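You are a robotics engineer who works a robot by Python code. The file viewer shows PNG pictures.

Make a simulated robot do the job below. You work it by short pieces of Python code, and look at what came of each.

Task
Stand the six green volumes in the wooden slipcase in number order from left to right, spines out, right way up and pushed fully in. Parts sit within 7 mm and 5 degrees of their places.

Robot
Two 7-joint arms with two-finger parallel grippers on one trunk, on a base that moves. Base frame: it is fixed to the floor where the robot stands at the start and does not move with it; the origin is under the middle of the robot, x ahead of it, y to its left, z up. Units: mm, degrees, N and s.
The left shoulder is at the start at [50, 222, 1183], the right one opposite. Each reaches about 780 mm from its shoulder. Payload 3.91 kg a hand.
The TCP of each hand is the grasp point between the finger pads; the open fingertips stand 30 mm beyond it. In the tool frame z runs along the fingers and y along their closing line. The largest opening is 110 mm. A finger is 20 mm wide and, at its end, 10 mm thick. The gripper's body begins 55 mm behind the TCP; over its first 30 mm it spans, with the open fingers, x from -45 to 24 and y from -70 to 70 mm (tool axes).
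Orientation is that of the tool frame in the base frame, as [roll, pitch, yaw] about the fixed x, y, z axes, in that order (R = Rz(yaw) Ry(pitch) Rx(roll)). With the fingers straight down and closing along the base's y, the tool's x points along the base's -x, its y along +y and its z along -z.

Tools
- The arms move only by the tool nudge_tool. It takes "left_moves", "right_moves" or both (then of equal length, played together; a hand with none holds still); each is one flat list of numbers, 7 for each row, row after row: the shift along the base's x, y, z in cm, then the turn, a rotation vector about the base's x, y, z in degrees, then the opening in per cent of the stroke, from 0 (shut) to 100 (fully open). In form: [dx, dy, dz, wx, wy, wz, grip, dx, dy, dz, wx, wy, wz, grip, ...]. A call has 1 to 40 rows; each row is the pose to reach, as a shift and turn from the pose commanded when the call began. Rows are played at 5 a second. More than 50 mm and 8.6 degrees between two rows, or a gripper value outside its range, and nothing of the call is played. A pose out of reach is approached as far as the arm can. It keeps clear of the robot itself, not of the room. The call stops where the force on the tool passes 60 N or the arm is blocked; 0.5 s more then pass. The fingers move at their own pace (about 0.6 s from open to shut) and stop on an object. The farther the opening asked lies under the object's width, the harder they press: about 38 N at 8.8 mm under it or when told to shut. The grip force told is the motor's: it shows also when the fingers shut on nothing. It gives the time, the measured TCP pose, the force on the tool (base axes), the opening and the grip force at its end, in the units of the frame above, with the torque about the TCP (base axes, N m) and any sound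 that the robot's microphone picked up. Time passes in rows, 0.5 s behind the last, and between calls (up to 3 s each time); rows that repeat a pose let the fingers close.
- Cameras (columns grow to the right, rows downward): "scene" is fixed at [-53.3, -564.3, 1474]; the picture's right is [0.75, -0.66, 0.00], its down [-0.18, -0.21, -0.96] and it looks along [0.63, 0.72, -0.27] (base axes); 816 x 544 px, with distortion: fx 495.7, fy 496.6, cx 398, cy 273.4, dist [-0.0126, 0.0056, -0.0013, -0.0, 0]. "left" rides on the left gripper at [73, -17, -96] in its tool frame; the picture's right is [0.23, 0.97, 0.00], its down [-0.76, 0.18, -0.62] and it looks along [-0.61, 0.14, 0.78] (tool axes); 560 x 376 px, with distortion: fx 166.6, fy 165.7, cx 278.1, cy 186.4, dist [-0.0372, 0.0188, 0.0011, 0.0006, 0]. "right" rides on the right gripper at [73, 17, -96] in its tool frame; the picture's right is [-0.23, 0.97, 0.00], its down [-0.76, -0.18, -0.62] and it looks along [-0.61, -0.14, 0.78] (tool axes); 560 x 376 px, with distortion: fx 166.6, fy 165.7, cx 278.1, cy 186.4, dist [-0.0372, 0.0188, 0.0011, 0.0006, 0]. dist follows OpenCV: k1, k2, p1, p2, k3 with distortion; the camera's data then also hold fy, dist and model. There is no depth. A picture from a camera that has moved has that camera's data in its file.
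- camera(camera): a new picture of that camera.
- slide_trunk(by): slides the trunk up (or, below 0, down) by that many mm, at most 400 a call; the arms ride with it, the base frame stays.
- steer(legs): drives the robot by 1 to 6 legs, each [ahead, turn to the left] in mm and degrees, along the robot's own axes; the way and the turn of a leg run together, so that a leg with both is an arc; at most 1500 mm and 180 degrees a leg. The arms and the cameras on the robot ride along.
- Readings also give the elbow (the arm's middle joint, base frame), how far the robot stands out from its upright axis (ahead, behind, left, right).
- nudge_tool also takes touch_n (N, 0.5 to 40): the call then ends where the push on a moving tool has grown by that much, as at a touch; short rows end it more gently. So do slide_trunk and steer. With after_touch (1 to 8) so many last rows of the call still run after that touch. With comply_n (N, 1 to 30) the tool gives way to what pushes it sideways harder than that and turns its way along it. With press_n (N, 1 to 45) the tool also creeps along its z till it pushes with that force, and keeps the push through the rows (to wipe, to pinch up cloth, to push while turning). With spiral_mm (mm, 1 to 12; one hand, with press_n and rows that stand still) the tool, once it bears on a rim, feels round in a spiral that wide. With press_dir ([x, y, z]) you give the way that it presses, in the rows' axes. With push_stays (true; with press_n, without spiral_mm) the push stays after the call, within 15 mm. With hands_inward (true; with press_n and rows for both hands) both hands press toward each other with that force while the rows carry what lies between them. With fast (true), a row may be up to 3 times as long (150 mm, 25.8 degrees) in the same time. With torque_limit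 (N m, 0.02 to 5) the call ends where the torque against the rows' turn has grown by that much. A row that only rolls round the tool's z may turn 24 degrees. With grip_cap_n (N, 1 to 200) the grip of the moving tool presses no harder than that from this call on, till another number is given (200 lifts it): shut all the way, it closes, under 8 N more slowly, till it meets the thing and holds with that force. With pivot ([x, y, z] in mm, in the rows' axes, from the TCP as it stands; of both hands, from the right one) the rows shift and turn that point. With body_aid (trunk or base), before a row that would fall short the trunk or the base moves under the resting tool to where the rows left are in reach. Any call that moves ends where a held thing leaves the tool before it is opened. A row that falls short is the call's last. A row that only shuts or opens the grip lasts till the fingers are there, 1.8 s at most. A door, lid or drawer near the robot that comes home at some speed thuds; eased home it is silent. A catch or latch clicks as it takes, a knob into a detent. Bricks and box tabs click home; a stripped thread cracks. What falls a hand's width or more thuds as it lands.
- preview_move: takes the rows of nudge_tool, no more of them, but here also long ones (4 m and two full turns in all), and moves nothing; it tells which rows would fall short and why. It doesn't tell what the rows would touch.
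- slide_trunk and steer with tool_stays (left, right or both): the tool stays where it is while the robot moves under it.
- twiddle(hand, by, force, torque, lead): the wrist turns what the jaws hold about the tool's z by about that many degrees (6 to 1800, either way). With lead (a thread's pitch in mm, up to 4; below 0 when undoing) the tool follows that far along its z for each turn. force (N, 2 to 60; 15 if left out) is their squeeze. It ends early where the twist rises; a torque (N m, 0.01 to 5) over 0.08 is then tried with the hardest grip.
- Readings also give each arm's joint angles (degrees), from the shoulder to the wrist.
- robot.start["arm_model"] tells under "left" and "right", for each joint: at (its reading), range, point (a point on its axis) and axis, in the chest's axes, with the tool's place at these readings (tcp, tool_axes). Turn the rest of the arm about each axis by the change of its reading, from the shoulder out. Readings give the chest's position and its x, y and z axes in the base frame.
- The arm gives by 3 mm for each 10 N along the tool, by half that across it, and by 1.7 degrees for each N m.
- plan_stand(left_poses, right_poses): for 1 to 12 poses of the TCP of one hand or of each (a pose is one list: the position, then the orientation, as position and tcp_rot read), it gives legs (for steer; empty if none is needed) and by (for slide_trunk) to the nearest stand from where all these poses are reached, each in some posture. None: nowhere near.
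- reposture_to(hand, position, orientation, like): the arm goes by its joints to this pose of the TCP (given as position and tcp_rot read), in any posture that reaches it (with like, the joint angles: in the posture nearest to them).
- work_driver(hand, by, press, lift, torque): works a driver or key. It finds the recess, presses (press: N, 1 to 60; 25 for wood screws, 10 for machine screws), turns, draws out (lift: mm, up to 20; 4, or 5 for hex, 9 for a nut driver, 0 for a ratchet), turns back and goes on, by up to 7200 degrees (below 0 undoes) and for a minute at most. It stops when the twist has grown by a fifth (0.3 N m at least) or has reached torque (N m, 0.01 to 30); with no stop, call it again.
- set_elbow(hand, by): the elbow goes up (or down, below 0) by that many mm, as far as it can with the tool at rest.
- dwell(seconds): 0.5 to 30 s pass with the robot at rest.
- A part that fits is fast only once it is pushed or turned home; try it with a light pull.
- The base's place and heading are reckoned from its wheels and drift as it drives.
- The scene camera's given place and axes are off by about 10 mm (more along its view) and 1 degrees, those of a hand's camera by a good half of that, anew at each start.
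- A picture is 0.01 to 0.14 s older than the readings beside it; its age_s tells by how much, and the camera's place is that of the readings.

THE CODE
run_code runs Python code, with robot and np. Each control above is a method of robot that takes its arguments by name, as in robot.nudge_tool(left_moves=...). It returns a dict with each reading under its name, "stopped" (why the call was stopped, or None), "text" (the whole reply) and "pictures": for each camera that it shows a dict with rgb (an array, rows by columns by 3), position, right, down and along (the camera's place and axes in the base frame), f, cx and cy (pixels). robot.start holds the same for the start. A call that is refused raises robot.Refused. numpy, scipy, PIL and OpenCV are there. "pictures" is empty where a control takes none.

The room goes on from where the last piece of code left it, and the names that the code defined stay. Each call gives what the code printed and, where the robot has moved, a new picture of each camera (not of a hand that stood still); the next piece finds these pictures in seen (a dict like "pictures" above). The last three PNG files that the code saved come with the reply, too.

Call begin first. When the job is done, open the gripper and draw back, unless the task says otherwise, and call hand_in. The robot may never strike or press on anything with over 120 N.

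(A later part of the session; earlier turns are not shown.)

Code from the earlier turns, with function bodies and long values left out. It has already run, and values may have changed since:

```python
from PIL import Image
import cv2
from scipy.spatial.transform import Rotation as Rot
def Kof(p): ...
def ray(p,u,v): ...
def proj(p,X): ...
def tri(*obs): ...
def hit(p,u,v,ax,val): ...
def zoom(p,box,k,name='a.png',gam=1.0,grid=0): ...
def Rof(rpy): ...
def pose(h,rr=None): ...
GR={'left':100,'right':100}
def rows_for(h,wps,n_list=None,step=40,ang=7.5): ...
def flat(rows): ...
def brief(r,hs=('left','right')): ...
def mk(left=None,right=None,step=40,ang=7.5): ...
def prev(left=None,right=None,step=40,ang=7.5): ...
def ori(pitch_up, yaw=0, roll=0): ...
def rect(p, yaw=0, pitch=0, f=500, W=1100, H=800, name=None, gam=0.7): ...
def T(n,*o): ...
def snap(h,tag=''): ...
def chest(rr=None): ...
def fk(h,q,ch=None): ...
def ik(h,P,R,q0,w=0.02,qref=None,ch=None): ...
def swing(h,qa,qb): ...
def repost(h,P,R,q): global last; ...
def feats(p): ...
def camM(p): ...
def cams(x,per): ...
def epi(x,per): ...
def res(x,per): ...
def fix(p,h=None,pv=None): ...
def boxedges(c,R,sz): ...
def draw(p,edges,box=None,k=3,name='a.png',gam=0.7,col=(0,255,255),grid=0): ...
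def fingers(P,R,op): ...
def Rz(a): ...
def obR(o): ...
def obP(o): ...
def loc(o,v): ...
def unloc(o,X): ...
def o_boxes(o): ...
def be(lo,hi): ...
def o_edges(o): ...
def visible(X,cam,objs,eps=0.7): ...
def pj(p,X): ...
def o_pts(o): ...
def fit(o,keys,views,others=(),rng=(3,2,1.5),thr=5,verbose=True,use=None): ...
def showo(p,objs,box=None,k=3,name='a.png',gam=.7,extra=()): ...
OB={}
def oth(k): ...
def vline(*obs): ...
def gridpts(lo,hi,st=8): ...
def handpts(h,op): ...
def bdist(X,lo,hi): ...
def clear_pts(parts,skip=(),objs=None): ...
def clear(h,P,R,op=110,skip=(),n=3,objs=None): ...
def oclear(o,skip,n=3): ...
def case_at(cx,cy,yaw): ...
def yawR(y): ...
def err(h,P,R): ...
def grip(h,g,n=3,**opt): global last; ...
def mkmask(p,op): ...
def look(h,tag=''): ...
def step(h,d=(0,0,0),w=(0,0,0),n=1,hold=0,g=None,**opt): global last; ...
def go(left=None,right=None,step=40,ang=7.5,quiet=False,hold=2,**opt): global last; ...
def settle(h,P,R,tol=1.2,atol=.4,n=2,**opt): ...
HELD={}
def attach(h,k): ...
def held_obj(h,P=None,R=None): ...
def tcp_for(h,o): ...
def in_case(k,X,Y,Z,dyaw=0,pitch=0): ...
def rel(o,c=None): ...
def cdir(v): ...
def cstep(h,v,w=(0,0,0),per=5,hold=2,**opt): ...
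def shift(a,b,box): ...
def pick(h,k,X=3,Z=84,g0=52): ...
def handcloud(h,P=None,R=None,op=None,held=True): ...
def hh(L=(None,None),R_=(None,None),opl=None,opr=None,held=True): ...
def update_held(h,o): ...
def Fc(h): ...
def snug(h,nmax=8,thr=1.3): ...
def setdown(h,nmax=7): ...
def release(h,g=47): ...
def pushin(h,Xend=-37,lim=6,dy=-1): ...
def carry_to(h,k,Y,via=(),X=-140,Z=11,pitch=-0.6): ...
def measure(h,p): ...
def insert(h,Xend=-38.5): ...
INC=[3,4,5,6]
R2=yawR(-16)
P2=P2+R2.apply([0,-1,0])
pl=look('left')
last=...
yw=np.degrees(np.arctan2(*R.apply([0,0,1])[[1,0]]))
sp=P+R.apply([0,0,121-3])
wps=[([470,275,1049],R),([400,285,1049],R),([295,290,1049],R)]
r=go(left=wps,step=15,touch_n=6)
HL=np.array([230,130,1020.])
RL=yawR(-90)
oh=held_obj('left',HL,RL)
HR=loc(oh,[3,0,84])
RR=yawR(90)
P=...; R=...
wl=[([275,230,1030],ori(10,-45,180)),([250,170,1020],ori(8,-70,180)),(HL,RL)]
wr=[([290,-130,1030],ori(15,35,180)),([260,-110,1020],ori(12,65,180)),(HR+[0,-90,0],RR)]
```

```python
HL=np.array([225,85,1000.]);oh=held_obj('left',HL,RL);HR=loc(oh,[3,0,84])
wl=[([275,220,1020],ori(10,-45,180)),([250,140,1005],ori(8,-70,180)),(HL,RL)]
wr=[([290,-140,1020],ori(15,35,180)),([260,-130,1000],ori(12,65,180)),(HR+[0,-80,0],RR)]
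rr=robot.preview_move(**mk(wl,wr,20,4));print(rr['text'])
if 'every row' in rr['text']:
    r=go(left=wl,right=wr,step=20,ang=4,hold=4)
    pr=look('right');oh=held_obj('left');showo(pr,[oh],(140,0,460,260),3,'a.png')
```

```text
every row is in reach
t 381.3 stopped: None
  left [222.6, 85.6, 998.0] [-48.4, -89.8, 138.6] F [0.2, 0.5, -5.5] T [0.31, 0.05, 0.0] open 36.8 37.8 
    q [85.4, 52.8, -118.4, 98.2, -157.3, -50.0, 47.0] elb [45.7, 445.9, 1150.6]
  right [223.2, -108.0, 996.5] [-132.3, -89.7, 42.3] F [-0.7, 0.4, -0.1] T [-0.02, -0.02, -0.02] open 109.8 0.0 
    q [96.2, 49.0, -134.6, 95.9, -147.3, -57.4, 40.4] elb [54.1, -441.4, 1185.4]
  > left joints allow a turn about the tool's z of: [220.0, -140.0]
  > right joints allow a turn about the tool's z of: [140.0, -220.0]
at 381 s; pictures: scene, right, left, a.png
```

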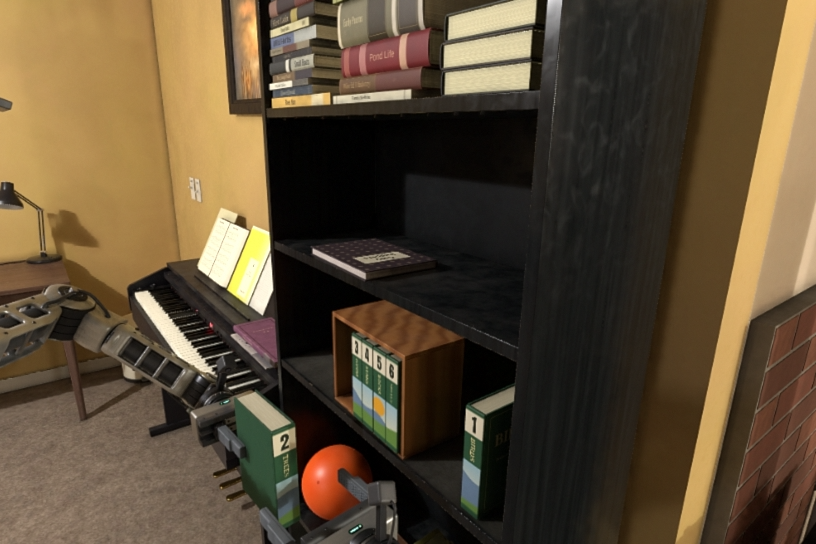

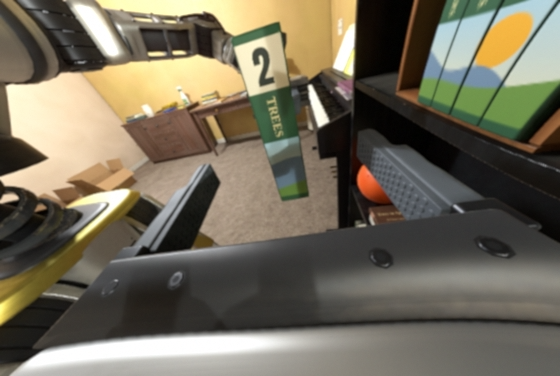

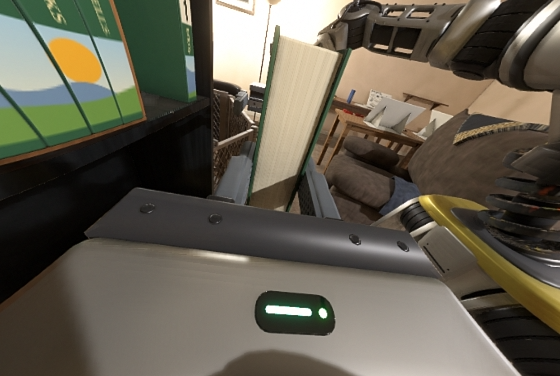

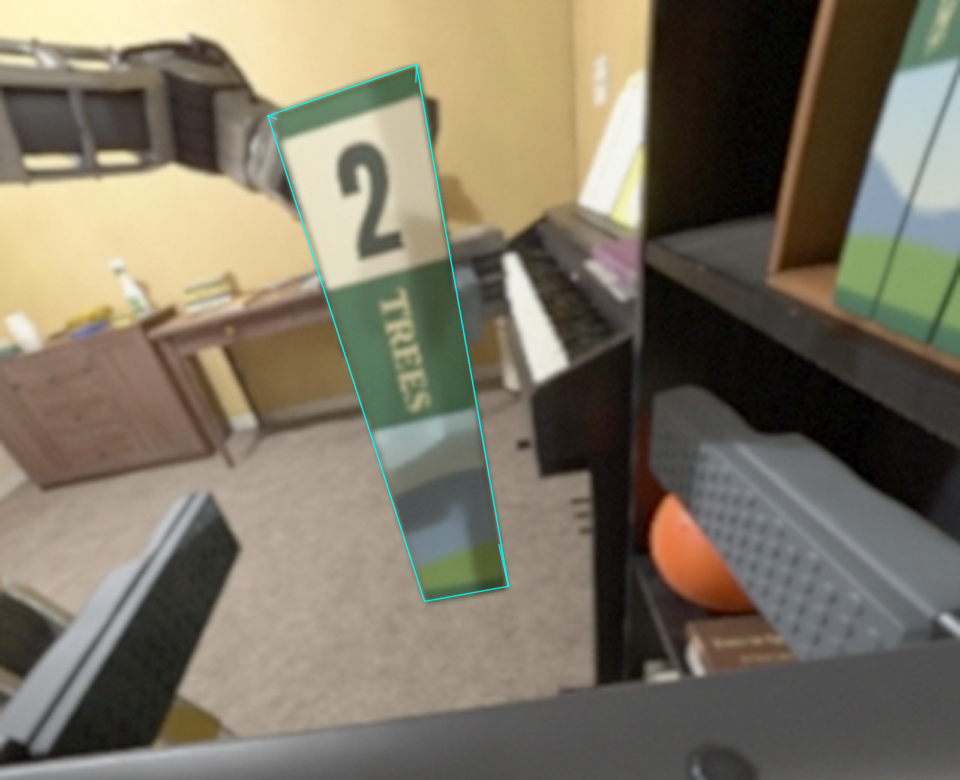

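```python
oh=held_obj('left');print({k:round(v,1) for k,v in oh.items()})
HR=loc(oh,[3,0,84]);RR=Rot.from_matrix(obR(oh))*yawR(0)
r=go(right=[(HR+RR.apply([0,0,-45]),RR,55),(HR,RR,55)],step=12,touch_n=4,hold=3)
settle('right',HR,RR)
step('right',g=40,hold=1);r=grip('right',0,4);brief(r,['left'])
```

```text
{'x': 223.2, 'y': -32.1, 'z': 911.6, 'yaw': 90.2, 'd': 121, 'w': 37.0, 'h': 167, 'roll': -0.2, 'pitch': -0.2}
t 385.2 stopped: None
  right [223.3, -28.9, 995.4] [28.4, -89.7, -118.3] F [-0.1, -0.7, 0.3] T [0.0, -0.01, -0.01] open 60.8 0.0 
    q [91.3, 40.3, -127.7, 97.8, -140.5, -47.1, 35.1] elb [87.3, -406.9, 1168.5]
  > right joints allow a turn about the tool's z of: [140.0, -220.0]
  settle right [-0.4 -0.5  0.2] [-0.1 -0.   0.1] F [-0.1, -0.7, 0.3] T [0.0, -0.01, -0.01]
t 387.2 stopped: None
  right [223.8, -28.7, 995.3] [-29.1, -89.8, -60.9] F [0.3, -0.2, 0.1] T [0.02, 0.09, -0.16] open 36.8 37.8 
    q [91.3, 40.3, -127.7, 97.8, -140.3, -47.0, 35.2] elb [87.3, -406.9, 1168.5]
  > right joints allow a turn about the tool's z of: [140.0, -220.0]
t 387.2 stopped: None
  left [223.4, 86.3, 998.9] [1.1, -89.8, 88.8] F [0.8, 0.4, -4.9] T [0.2, -0.07, 0.17] open 36.8 37.6 
    q [85.5, 52.5, -118.5, 97.8, -157.4, -50.3, 47.3] elb [43.3, 446.0, 1149.9]
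  > right joints allow a turn about the tool's z of: [140.0, -220.0]
at 387 s; pictures: scene, right, left
```

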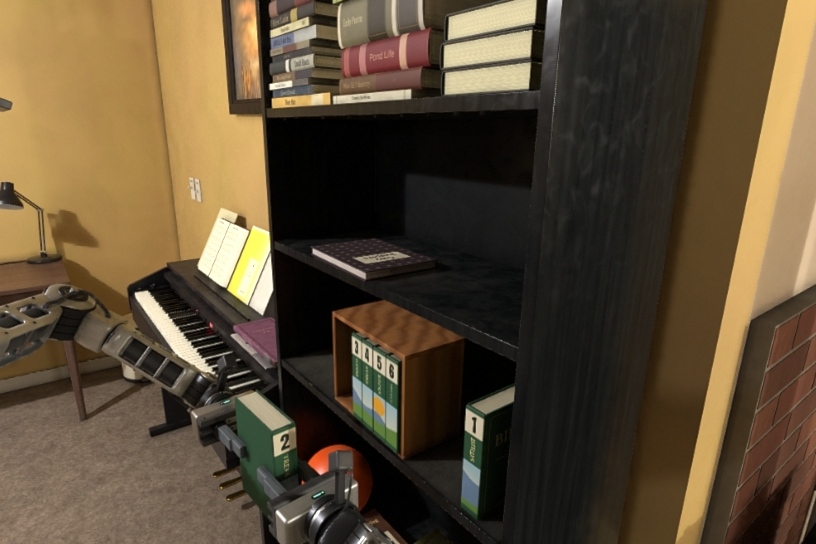

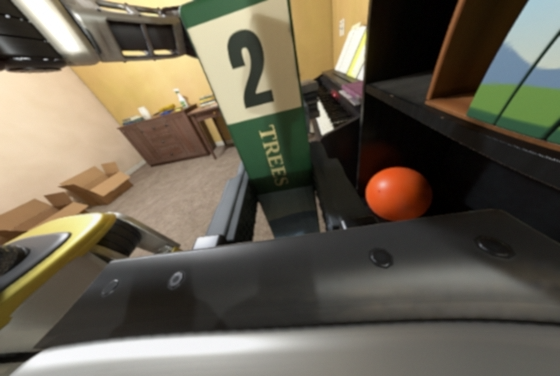

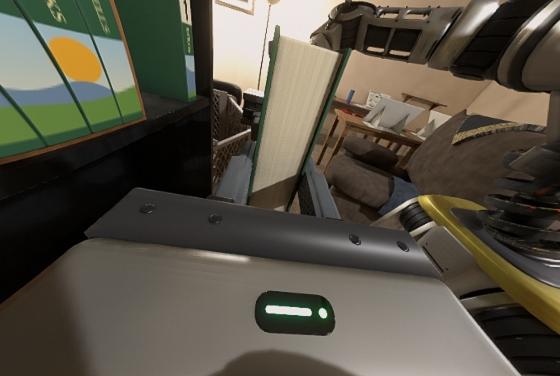

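```python
OB[2]=held_obj('left');attach('right',2)
# the jaws square the volume to the right hand
Rm=HELD['right']['R'];HELD['right']['R']=Rot.from_matrix([[0,0,1],[0,-1,0],[1,0,0]])
HELD.pop('left')
r=grip('left',60,3);brief(r,['right'])
P,R=pose('left')
r=go(left=[(P+[0,70,0],R)],step=20,quiet=True)
wl=[([260,200,1005],ori(12,-70,180),100),([325,290,1030],ori(8,-45,180),100)]
r=go(left=wl,step=25,ang=5)
Y2=34+37/2+2.5
Pt,Rt=tcp_for('right',in_case(2,-150,Y2,10))
wr=[([240,-50,1000],ori(12,65,180)),([260,-30,1020],ori(15,35,180)),([270,30,1040],ori(5,10,180)),(Pt,Rt)]
for w in wr: print(oclear(held_obj('right',np.array(w[0]),w[1]),(2,),1),hh(R_=(np.array(w[0]),w[1])))
prev(right=wr,step=20,ang=4)
```

```text
in hand [-82.7   0.   -3.1] [[-0.001, -0.002, 1.0], [0.002, -1.0, -0.002], [1.0, 0.002, 0.001]]
t 388.4 stopped: None
  left [222.2, 86.3, 999.5] [5.5, -89.8, 84.4] F [-0.3, -0.5, 0.8] T [0.0, 0.04, -0.02] open 65.5 0.1 
    q [85.6, 52.6, -118.5, 97.9, -157.4, -50.2, 47.4] elb [43.3, 446.0, 1149.9]
  > left joints allow a turn about the tool's z of: [220.0, -140.0]
t 388.4 stopped: None
  right [222.0, -28.2, 994.6] [167.1, -89.6, 103.1] F [-0.1, -0.3, 0.9] T [-0.3, 0.01, -0.02] open 36.8 38.0 
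    q [91.6, 40.2, -128.0, 97.9, -140.6, -46.8, 35.4] elb [84.9, -403.9, 1166.8]
  > left joints allow a turn about the tool's z of: [220.0, -140.0]
t 392.5 stopped: None
  left [327.8, 290.3, 1031.5] [0.1, -82.0, 134.5] F [0.4, 0.9, -0.3] T [-0.01, 0.02, -0.01] open 109.4 0.1 
    q [77.5, 72.7, -107.4, 92.4, -130.0, -43.4, 29.9] elb [-45.3, 496.2, 1149.4]
  > left joints allow a turn about the tool's z of: [210.0, -150.0]
[(107.0, 'shelf')] 160.4
[(38.3, 4)] 173.6
[(23.9, 4)] 159.6
[(23.3, 'shelf')] 55.7
every row is in reach
at 393 s; pictures: scene, right, left
```

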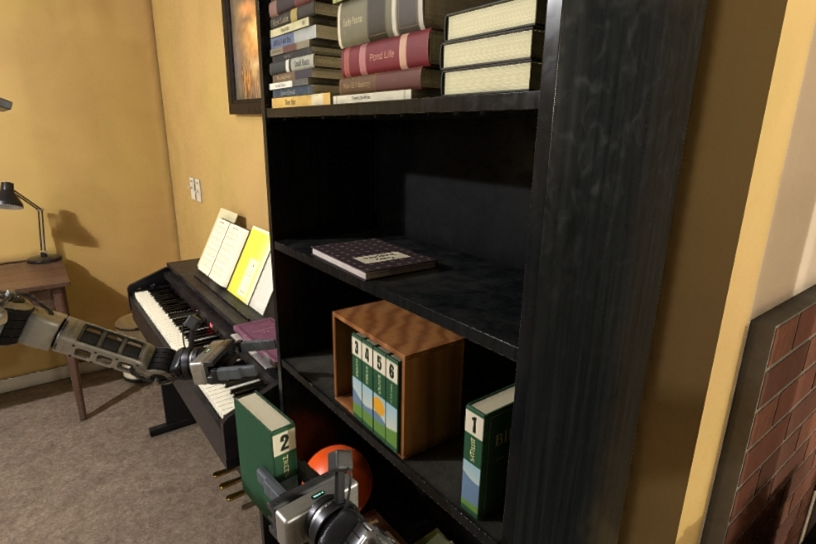

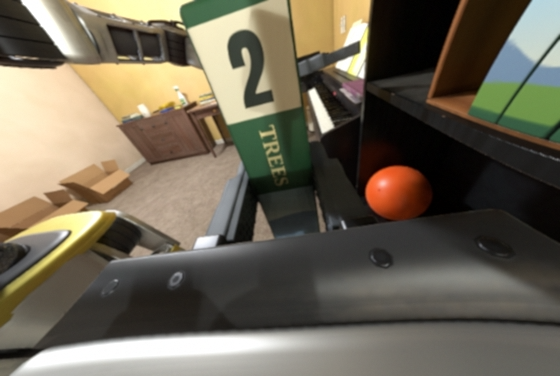

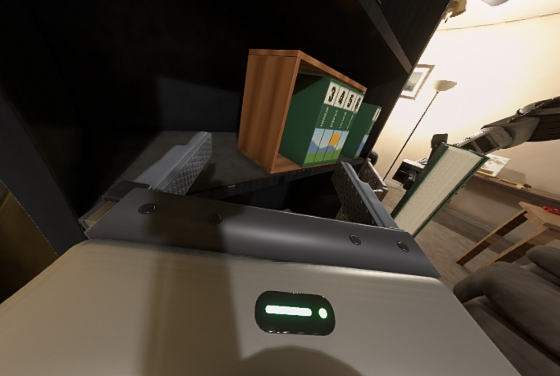

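```python
wr=[([232,-50,1000],ori(12,65,180)),([248,-30,1020],ori(15,35,180)),([260,30,1040],ori(5,10,180)),(Pt,Rt)]
r=go(right=wr,step=20,ang=4,hold=4)
Pt,Rt=tcp_for('right',in_case(2,-140,Y2,10,dyaw=.3))
r=go(right=[(Pt,Rt)],hold=4,quiet=True);settle('right',Pt,Rt)
pl=look('left');ob2,c2=measure('right',pl)
showo(pl,[ob2,OB['case']]+[OB[k] for k in INC],(220,0,520,240),4,'a.png')
```

```text
t 399.4 stopped: None
  right [287.6, 117.3, 1049.1] [33.6, -89.3, 140.0] F [0.3, -0.3, -4.7] T [0.0, 0.29, -0.02] open 36.8 37.7 
    q [52.5, -11.3, -80.4, 86.0, -40.5, -95.5, -102.4] elb [79.2, -147.4, 1000.3]
  > right joints allow a turn about the tool's z of: [150.0, -120.0]
  settle right [ 0.6 -2.1 -0.6] [-0.   0.1 -0.1] F [0.1, -0.8, -4.2] T [0.04, 0.3, 0.04]
{'x': 426.8, 'y': 47.8, 'z': 954.2, 'yaw': -6.2, 'd': 123.5, 'w': 235, 'h': 187.5, 't': 8, 'pitch': 0, 'roll': 0} n 87 med 0.11
{'x': 289.3, 'y': 119.7, 'z': 961.8, 'yaw': -5.8, 'd': 120.0, 'w': 37.0, 'h': 167.8, 'roll': 0.0, 'pitch': -0.2} n 43 med 0.07
{'x': 288.4, 'y': 119.7, 'z': 961.6, 'yaw': -5.8, 'd': 121, 'w': 37.0, 'h': 167.9, 'roll': 0.0, 'pitch': -0.3} n 42 med 0.09
mid height of book at spine, fore minus case mid: [np.float64(-2.3), np.float64(-1.7)]
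    fore bottom R/L [[-22.5, 39.0, 9.1], [-22.8, 76.0, 9.1]]
    fore top R/L [[-23.4, 38.9, 177.0], [-23.7, 75.9, 177.0]]
    spine bottom R/L [[-143.5, 38.2, 8.4], [-143.8, 75.2, 8.5]]
    spine top R/L [[-144.4, 38.1, 176.3], [-144.7, 75.1, 176.3]]
at 402 s; pictures: scene, right, a.png
```

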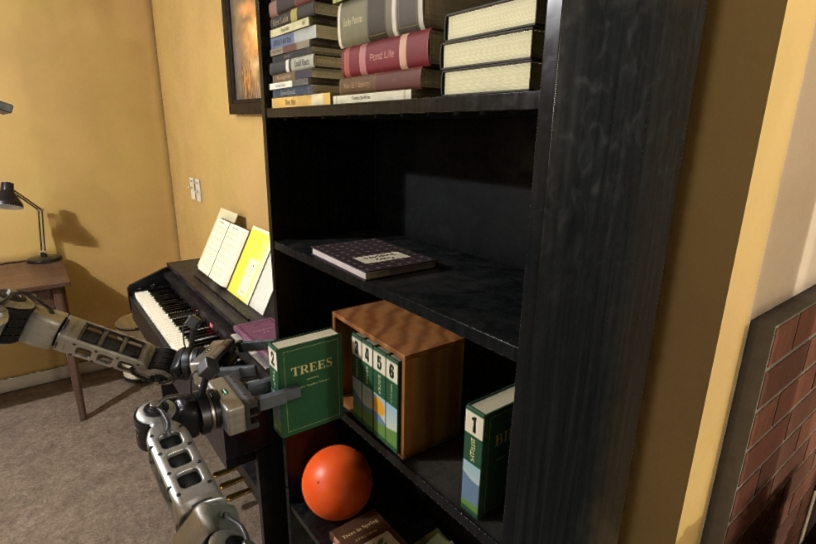

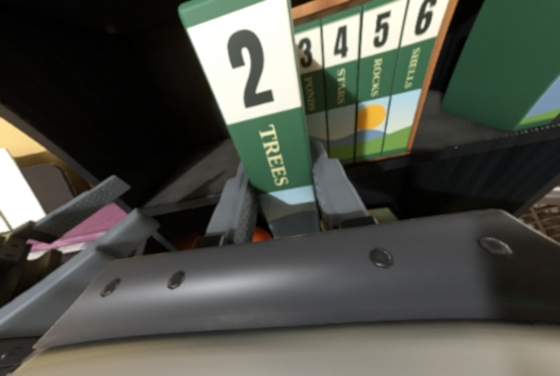

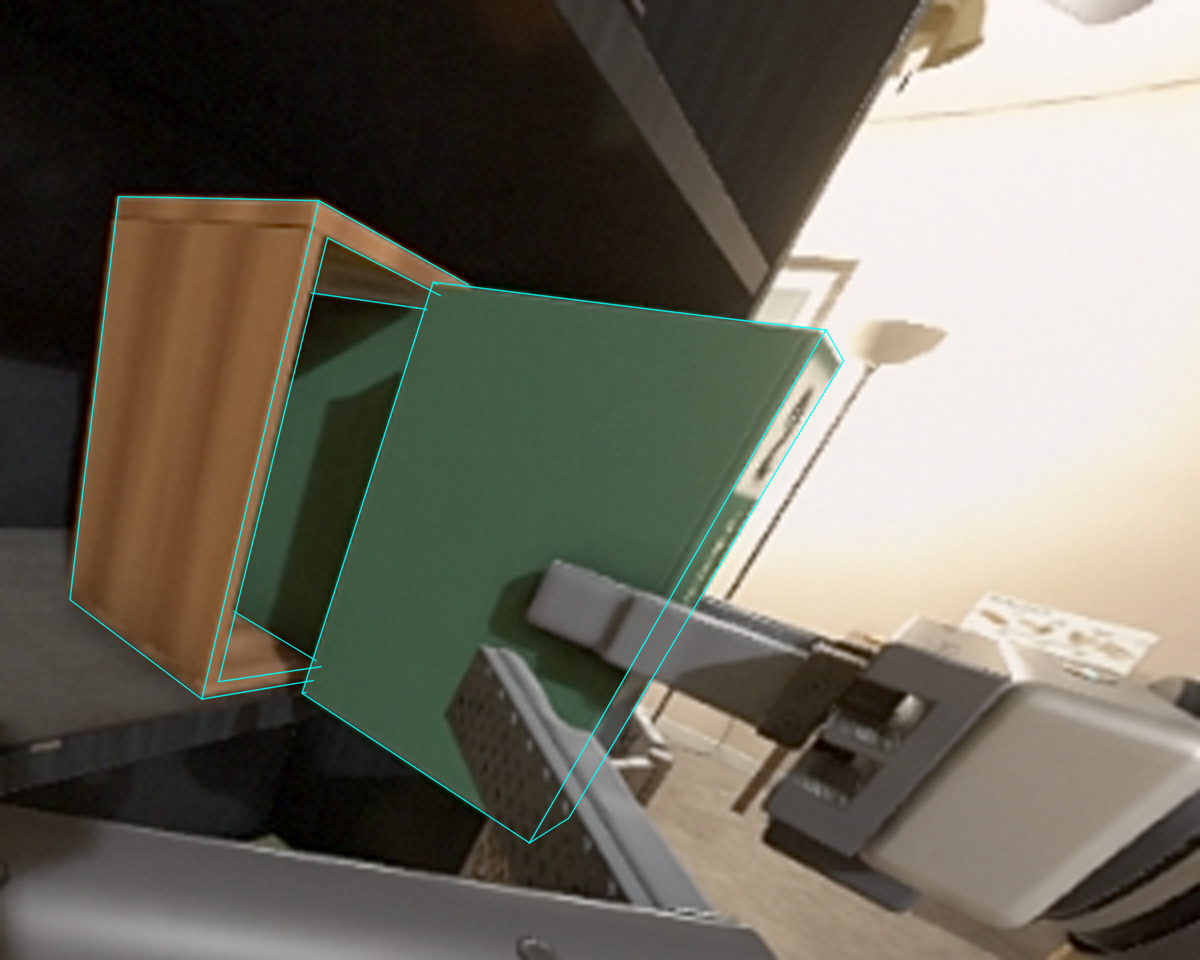

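```python
update_held('right',ob2)
cstep('right',(0,0,1.8),w=(0,0.2,0))
if insert('right',-37):
    snug('right',nmax=9,thr=3.2)
```

```text
cstep (0, 0, 1.8) -> None TCP in case [-137.4   57.6   94.6] F [-0.3  0.3 -5.5] T [0.03, 0.28, 0.03] open 36.8
hands 31.1
cstep (np.float64(29.42373915121837), 0, 0) -> None TCP in case [-108.3   55.6   92.8] F [-0.1 -0.4 -5.4] T [0.02, 0.26, 0.0] open 36.8
cstep (71, 0, 0) -> None TCP in case [-36.   54.8  93.5] F [ 0.1  0.  -5.6] T [0.04, 0.24, 0.02] open 36.8
cstep (0, -1, 0) -> None TCP in case [-37.8  54.9  93.8] F [ 0.8  0.3 -5.6] T [0.02, 0.25, 0.02] open 36.8
cstep (0, -1, 0) -> None TCP in case [-37.8  52.6  93.1] F [-0.1  0.1 -5.1] T [-0.02, 0.3, 0.0] open 36.8
cstep (0, -1, 0) -> None TCP in case [-37.2  53.2  93.2] F [ 0.4  0.3 -4.1] T [0.03, 0.28, 0.01] open 36.8
cstep (0, -1, 0) -> None TCP in case [-37.9  51.3  92.7] F [-0.1  0.5 -4.9] T [0.04, 0.29, 0.03] open 36.8
cstep (0, -1, 0) -> None TCP in case [-37.9  51.3  92.7] F [ 0.1  0.5 -4.8] T [0.04, 0.3, 0.06] open 36.8
cstep (0, -1, 0) -> None TCP in case [-37.8  51.1  92.5] F [-0.6  2.6 -3.9] T [0.07, 0.29, 0.1] open 36.8
cstep (0, -1, 0) -> None TCP in case [-38.4  51.3  92.1] F [ 1.1  4.8 -5.9] T [0.11, 0.27, 0.18] open 36.8
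at 422 s; pictures: scene, right
```

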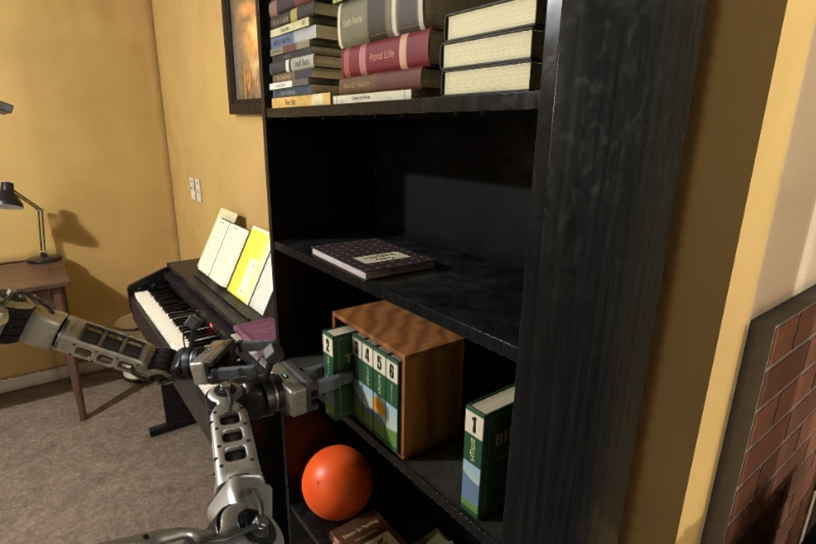

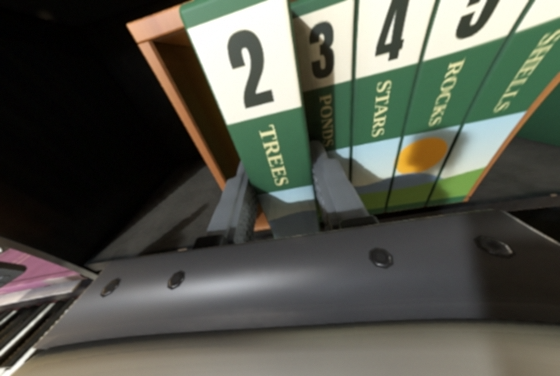

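```python
cstep('right',(0,.8,0),hold=4)
setdown('right')
release('right',g=46)
Yn=unloc(OB['case'],pose('right')[0])[1]
pushin('right',dy=50.5-Yn)
pr=look('right');zoom(pr,(100,0,460,240),3,'a.png',.7)
```

```text
cstep (0, 0.8, 0) -> None TCP in case [-38.3  51.4  92.1] F [-0.5  2.7 -5.3] T [0.12, 0.27, 0.1] open 36.8
cstep (0, 0, -1) -> None TCP in case [-38.3  51.4  92.2] F [-1.1  2.6 -5.4] T [0.05, 0.25, 0.17] open 36.8
cstep (0, 0, -1) -> None TCP in case [-38.4  51.4  91.7] F [ 0.1  2.3 -3.4] T [0.05, 0.21, 0.14] open 36.8
cstep (0, 0, -1) -> None TCP in case [-38.3  50.6  89.9] F [-1.5  3.1 -3.5] T [0.04, 0.23, 0.15] open 36.8
cstep (0, 0, -1) -> None TCP in case [-38.3  50.6  89.9] F [-0.2  2.2 -2.1] T [0.07, 0.31, 0.12] open 36.8
opened 50.5 [-0.3, -0.6, 0.7] [-44.1  50.3   8. ]
cstep (-42, 0, 0) -> None TCP in case [-79.1  50.4  89.5] F [-0.3 -0.4  0.5] T [-0.02, 0.03, 0.0] open 50.5
cstep (0, 0, -15) -> None TCP in case [-79.1  50.   73.2] F [-0.7  0.1  0.2] T [0.01, 0.03, 0.01] open 0.0
cstep (np.float64(42.07139909925928), np.float64(0.5135677969826489), 0) -> None TCP in case [-36.8  50.1  73.9] F [-1.6 -0.7  0.6] T [0.0, -0.14, -0.02] open 0.0
cstep (1.2, 0, 0) -> None TCP in case [-36.  49.  73.] F [-2.1 -1.2  1.3] T [0.0, -0.01, 0.0] open 0.0
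cstep (1.2, 0, 0) -> None TCP in case [-33.5  50.4  73.4] F [-1.1 -0.6 -0.5] T [0.0, 0.0, -0.02] open 0.0
cstep (1.2, 0, 0) -> None TCP in case [-34.2  50.5  73.4] F [-1.1  0.3 -0.6] T [0.01, -0.02, 0.05] open 0.0
cstep (1.2, 0, 0) -> None TCP in case [-34.1  51.   73.5] F [-6.3  0.1 -1.7] T [0.02, 0.03, 0.04] open 0.0
at 441 s; pictures: scene, right, a.png
```

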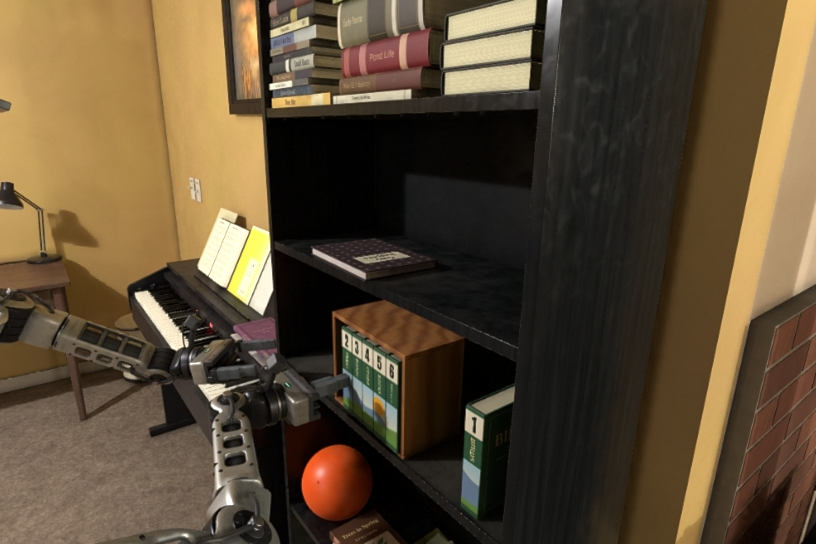

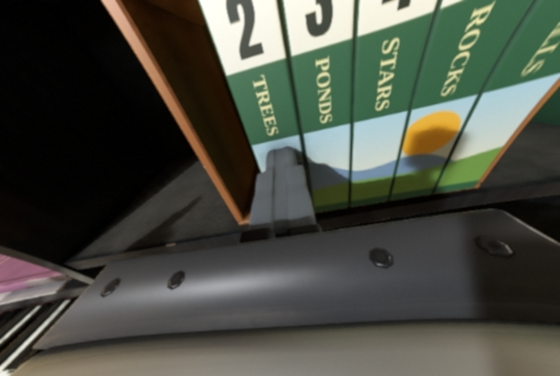

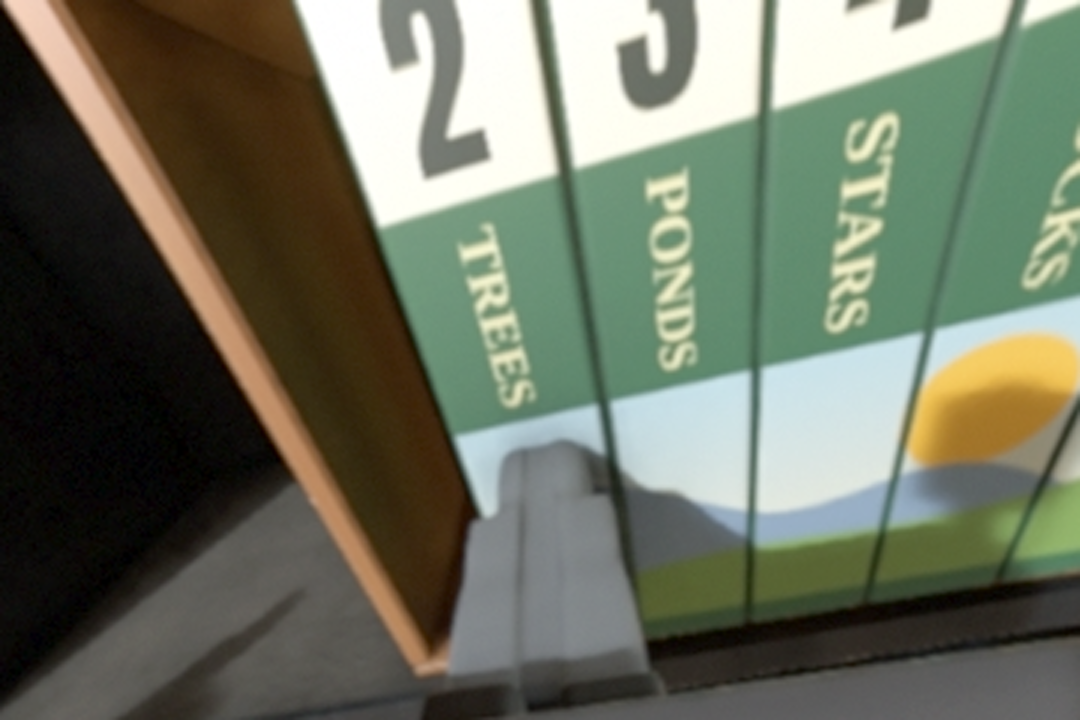

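```python
OB[2]=in_case(2,-3.5,51,8);INC=[2,3,4,5,6]
cstep('right',(-40,0,0),per=15)
r=go(left=[([335,330,1030],ori(8,-45,180),100)],quiet=True)
Pv=loc(OB['case'],[-70,103,60]);Rv=ori(12,-6.2,180)
print(hh(R_=(Pv,Rv),opr=110),clear('right',Pv,Rv,110))
r=go(right=[(Pv,Rv,100)],hold=5,step=20)
pr=look('right')
def ortho(p,o,X,Y0,Y1,Z0,Z1,k=5,name='a.png',gam=.7,grid=10):
    ys=np.arange(Y1,Y0,-1/k);zs=np.arange(Z1,Z0,-1/k);Yg,Zg=np.meshgrid(ys,zs)
    uv=pj(p,loc(o,np.stack([np.full(Yg.size,X),Yg.ravel(),Zg.ravel()],1))).astype(np.float32)
    a=cv2.remap(p['rgb'],uv[:,0].reshape(Yg.shape),uv[:,1].reshape(Yg.shape),cv2.INTER_CUBIC);raw=a.copy()
    a=(255*(a/255.)**gam).astype(np.uint8)
    for y in range(int(np.ceil(Y0/grid))*grid,int(Y1)+1,grid):
        u=int(round((Y1-y)*k));cv2.line(a,(u,0),(u,10),(255,255,0),1);cv2.putText(a,str(y),(u-10,24),0,.35,(255,255,0),1)
        for z in range(int(np.ceil(Z0/grid))*grid,int(Z1)+1,grid): cv2.circle(a,(u,int(round((Z1-z)*k))),1,(255,0,0),-1)
    for z in range(int(np.ceil(Z0/grid))*grid,int(Z1)+1,grid): cv2.putText(a,str(z),(2,int((Z1-z)*k)+4),0,.35,(255,255,0),1)
    if name: Image.fromarray(a).save(name)
    return raw,ys,zs
raw,ys,zs=ortho(pr,OB['case'],0,-20,135,-10,200);print(unloc(OB['case'],pr['position']))
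```

```text
cstep (-40, 0, 0) -> None TCP in case [-73.7  49.8  73.8] F [-0.4 -1.1 -0.6] T [-0.01, -0.01, 0.03] open 0.0
28.1 [(35.1, 'tipA', 2), (35.4, 'tipA', 3), (52.3, 'tipA', 4)]
t 444.4 stopped: None
  right [366.6, 146.3, 1017.8] [0.9, -80.8, 173.0] F [-0.5, 0.2, 0.4] T [-0.02, -0.02, 0.01] open 109.6 0.1 
    q [55.8, -21.0, -82.5, 51.7, -47.5, -78.9, -83.3] elb [75.5, -96.8, 1024.2]
  > right hand out of reach, approached as far as the arm can: row 3 (row 3: the arm would meet the robot's body; short by 13.0 mm and 3.0 degrees)
  > right joints allow a turn about the tool's z of: [0.0, -100.0]
[-163.1   80.5  112.9]
at 444 s; pictures: scene, right, left, a.png
```

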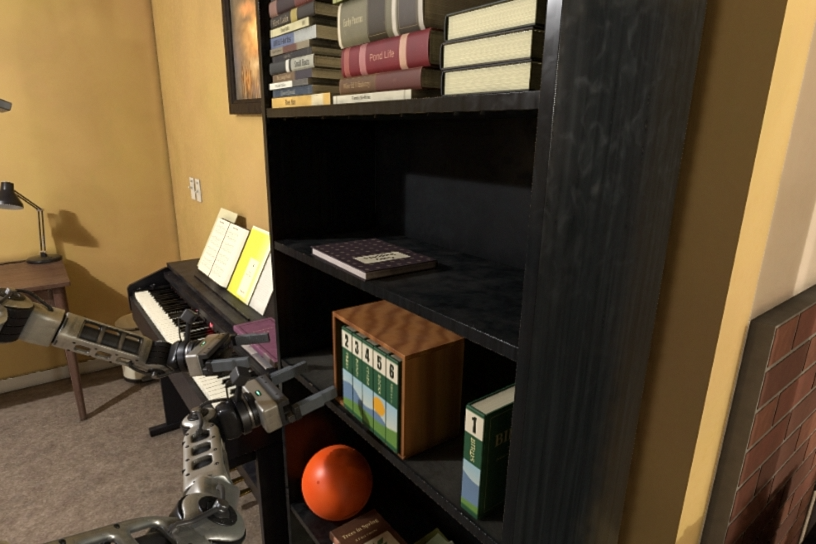

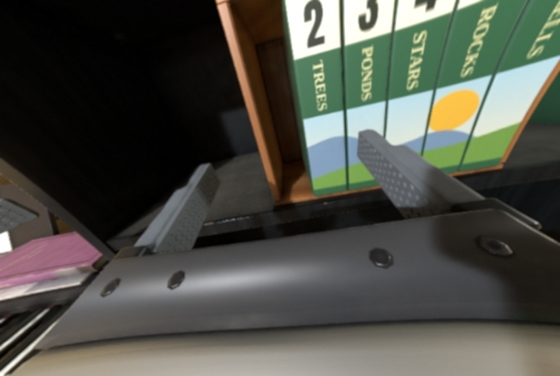

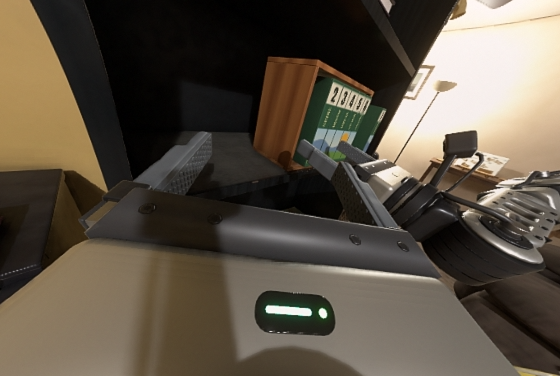

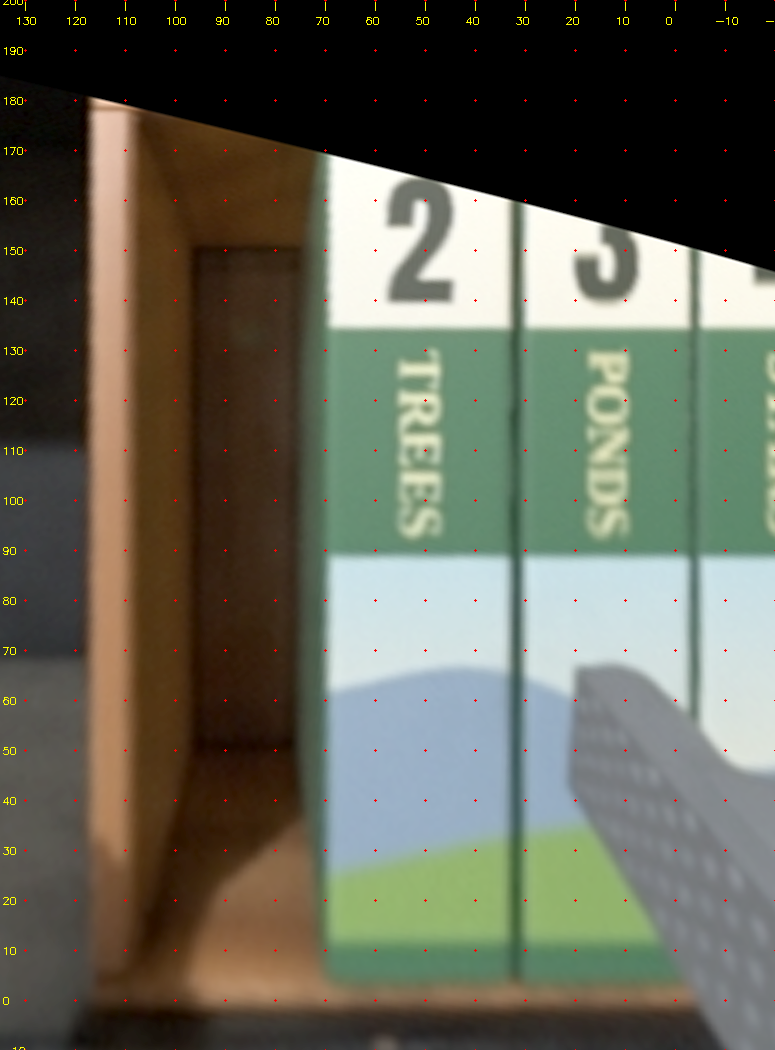

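```python
r=go(right=[([320,40,1040],ori(5,-5,180),100)],quiet=True)
OB[1].update(z=953.2,h=167,d=121)
b=OB[1];Rb=yawR(b['yaw']);pre=loc(b,[-55,0,84])
print(clear('right',pre,Rb,60),clear('right',loc(b,[3,0,84]),Rb,60,skip=(1,)))
r=go(right=[([310,-150,1040],Rb,55),(pre,Rb,55)],hold=4)
pr=look('right');showo(pr,[OB[1]],(140,0,520,260),3,'b.png')
q=np.array([76.5,-5.3,-102.1,93.1,-11.1,-106.8,-79.2])
for X in(-140,-90,-37):
    q,e=ik('right',loc(OB['case'],[X,89.5,94]),yawR(-6),q);print(X,q,e)
```

```text
[(28.1, 'tipA', 1), (28.1, 'tipB', 1), (32.4, 'tipA', 'rwall')] [(19.7, 'fingA', 'rwall'), (29.8, 'tipA', 'rwall'), (39.8, 'body', 'rwall')]
t 448.0 stopped: None
  right [353.1, -216.3, 1034.0] [-95.2, -89.7, -89.4] F [-0.8, 0.1, -0.4] T [-0.02, 0.0, 0.01] open 60.3 0.0 
    q [49.2, 50.8, -69.8, 116.0, -28.0, -65.0, -89.0] elb [5.8, -441.5, 1046.3]
  > right joints allow a turn about the tool's z of: [240.0, -130.0]
-140 [  75.2  -18.4 -101.3   75.4  -10.1 -101.7  -80.2] 0.004932382875275109
-90 [  76.1  -17.9 -100.4   66.5   -9.5  -92.2  -79.3] 0.002246488493273086
-37 [ 76.7 -19.7 -99.8  53.6  -9.  -80.9 -78.3] 0.004304836145031352
at 448 s; pictures: scene, right, b.png
```

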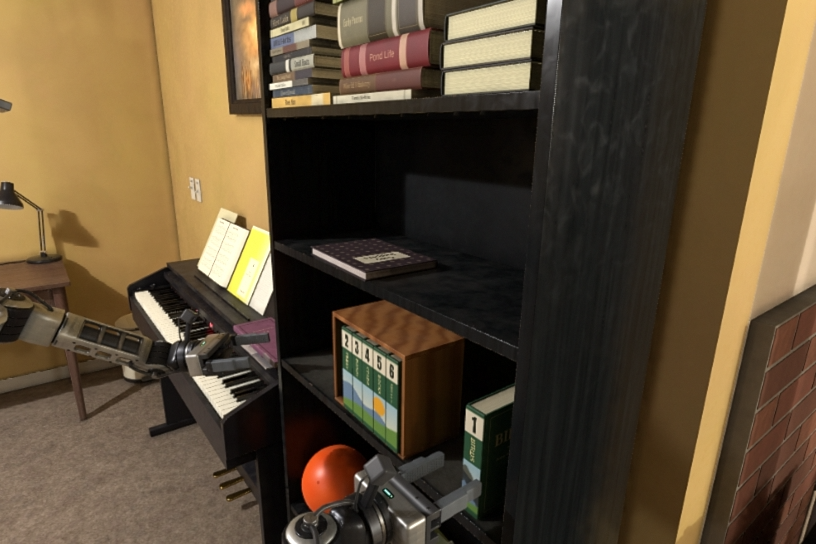

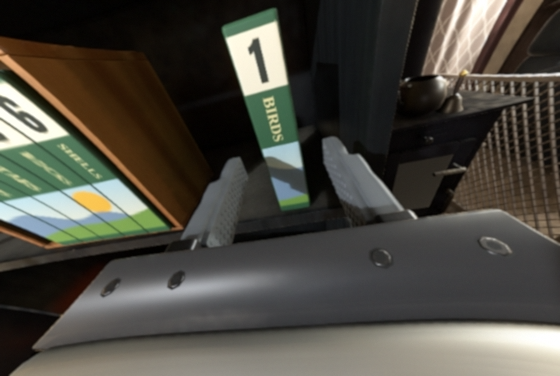

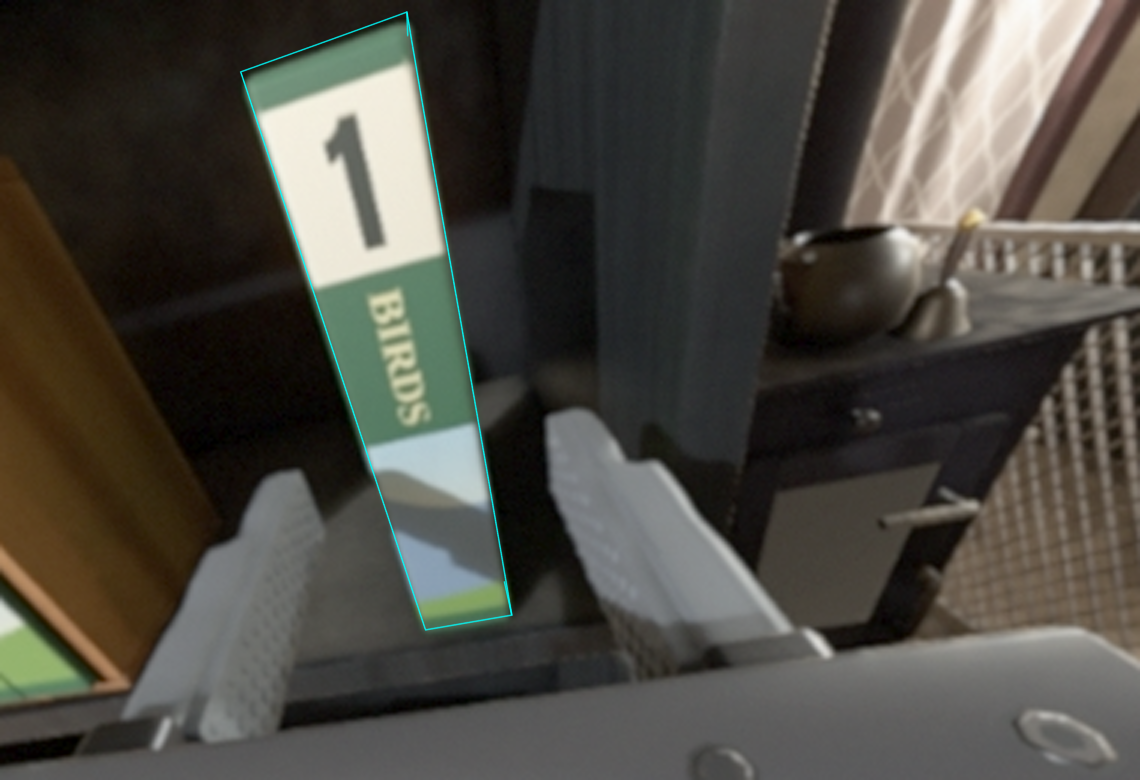

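```python
if pick('right',1):
    OB[1]['w']=last['right_opening']+.2
    P,R=pose('right')
    r=go(right=[(P+R.apply([0,0,-135])+[0,25,0],R)],step=20)
    Pt,Rt=tcp_for('right',in_case(1,-145,89.5,10,dyaw=.3))
    Pe,_=tcp_for('right',in_case(1,-38,89.5,10,dyaw=.3))
    prev(right=[([268,-60,1047],R),(Pt,Rt),(Pe,Rt)],step=20)
```

```text
settle right [1.6 0.6 1.2] [-0.2 -0.4 -0. ] F [-0.3, -0.4, -0.1] T [0.0, -0.01, -0.02]
t 454.4 stopped: None
  right [407.2, -220.0, 1036.1] [-158.6, -89.7, -25.2] F [-1.7, 0.3, -0.3] T [-0.02, 0.28, 0.03] open 34.9 37.8 
    q [54.8, 46.1, -70.5, 103.4, -25.1, -57.1, -88.5] elb [31.0, -425.2, 1051.9]
  > right joints allow a turn about the tool's z of: [240.0, -130.0]
in hand [-82.9   0.   -1.3] [[0.005, -0.002, 1.0], [0.008, -1.0, -0.002], [1.0, 0.008, -0.005]]
t 456.5 stopped: None
  right [407.6, -218.5, 1046.8] [-176.0, -89.6, -8.1] F [0.3, 0.3, -5.0] T [0.0, 0.3, 0.0] open 34.9 38.3 
    q [55.7, 46.4, -70.1, 104.7, -23.4, -58.0, -90.1] elb [32.4, -425.4, 1054.9]
  > right joints allow a turn about the tool's z of: [230.0, -130.0]
t 458.4 stopped: None
  right [272.6, -186.4, 1045.8] [-170.5, -89.8, -13.6] F [0.5, 0.0, -5.2] T [0.05, 0.28, 0.01] open 34.9 37.7 
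    q [46.6, 52.3, -73.9, 132.7, -31.0, -79.7, -92.9] elb [-4.6, -452.2, 1043.9]
  > right joints allow a turn about the tool's z of: [260.0, -120.0]
every row is in reach
at 458 s; pictures: scene, right
```

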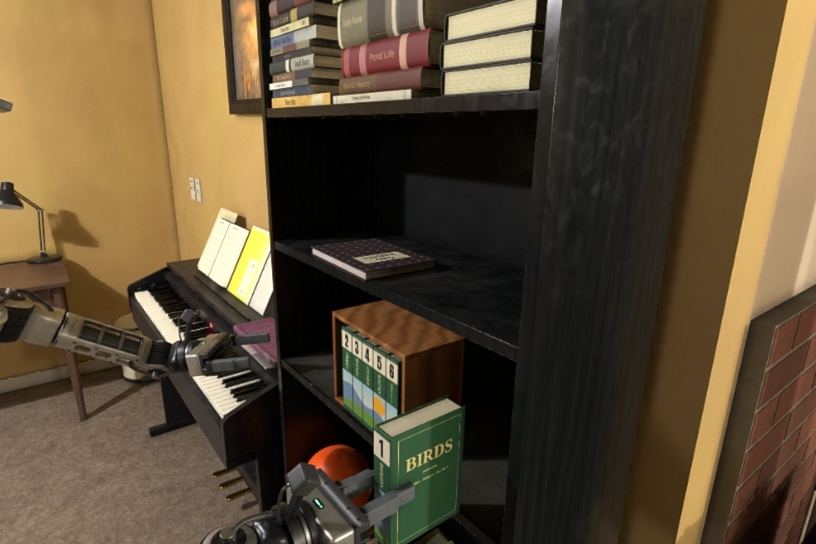

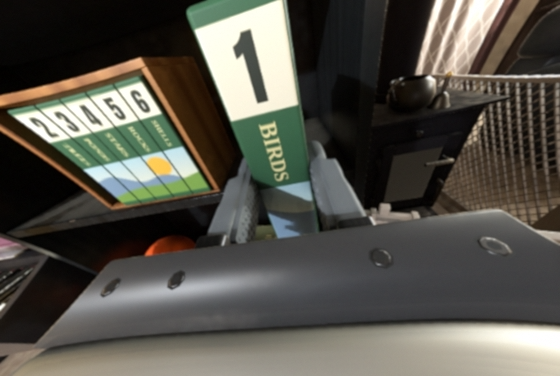

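```python
HELD['right']['R']=Rot.from_matrix([[0,0,1],[0,-1,0],[1,0,0]])
r=go(right=[([268,-60,1047],R)],step=25,quiet=True)
r=robot.set_elbow(hand='right',by=50);last=r;brief(r,['right'])
carry_to('right',1,89.5,X=-140,Z=10,pitch=-0.2)
pl=look('left');ob2,c2=measure('right',pl)
showo(pl,[ob2,OB['case']]+[OB[k] for k in INC],(220,0,520,240),4,'a.png')
```

```text
t 461.1 stopped: None
  right [267.5, -55.4, 1048.9] [-176.5, -89.7, -7.5] F [0.6, 0.3, -5.0] T [0.02, 0.26, 0.01] open 34.9 37.7 
    q [60.2, 24.5, -89.1, 122.2, -29.7, -100.1, -94.5] elb [90.6, -331.0, 1037.1]
min clear (20.9, 'shelf') hands 63.5
t 464.5 stopped: None
  right [297.3, 153.2, 1046.4] [30.8, -89.6, 143.2] F [0.2, -0.4, -5.5] T [0.03, 0.3, -0.01] open 34.9 37.7 
    q [61.3, -17.4, -88.0, 74.7, -29.9, -96.6, -92.9] elb [96.4, -115.2, 1039.6]
  > right joints allow a turn about the tool's z of: [80.0, -100.0]
  settle right [-0.5  0.  -0.2] [-0.3 -0.  -0.3] F [0.1, -0.2, -4.4] T [0.03, 0.27, 0.02]
{'x': 426.4, 'y': 47.8, 'z': 954.5, 'yaw': -6.2, 'd': 123.5, 'w': 235, 'h': 186.6, 't': 8, 'pitch': 0, 'roll': 0} n 80 med 0.09
{'x': 295.6, 'y': 152.2, 'z': 962.2, 'yaw': -5.9, 'd': 122.4, 'w': 35.1, 'h': 168.2, 'roll': 0.3, 'pitch': -0.6} n 42 med 0.09
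{'x': 297.0, 'y': 152.2, 'z': 962.3, 'yaw': -5.9, 'd': 121, 'w': 35.1, 'h': 168.1, 'roll': 0.3, 'pitch': -0.6} n 42 med 0.09
mid height of book at spine, fore minus case mid: [np.float64(-1.5), np.float64(-0.2)]
    fore bottom R/L [[-17.6, 73.0, 10.4], [-17.8, 108.1, 10.5]]
    fore top R/L [[-19.4, 72.2, 178.4], [-19.6, 107.3, 178.6]]
    spine bottom R/L [[-138.6, 72.4, 9.1], [-138.7, 107.5, 9.2]]
    spine top R/L [[-140.4, 71.7, 177.1], [-140.6, 106.8, 177.3]]
at 466 s; pictures: scene, right, a.png
```

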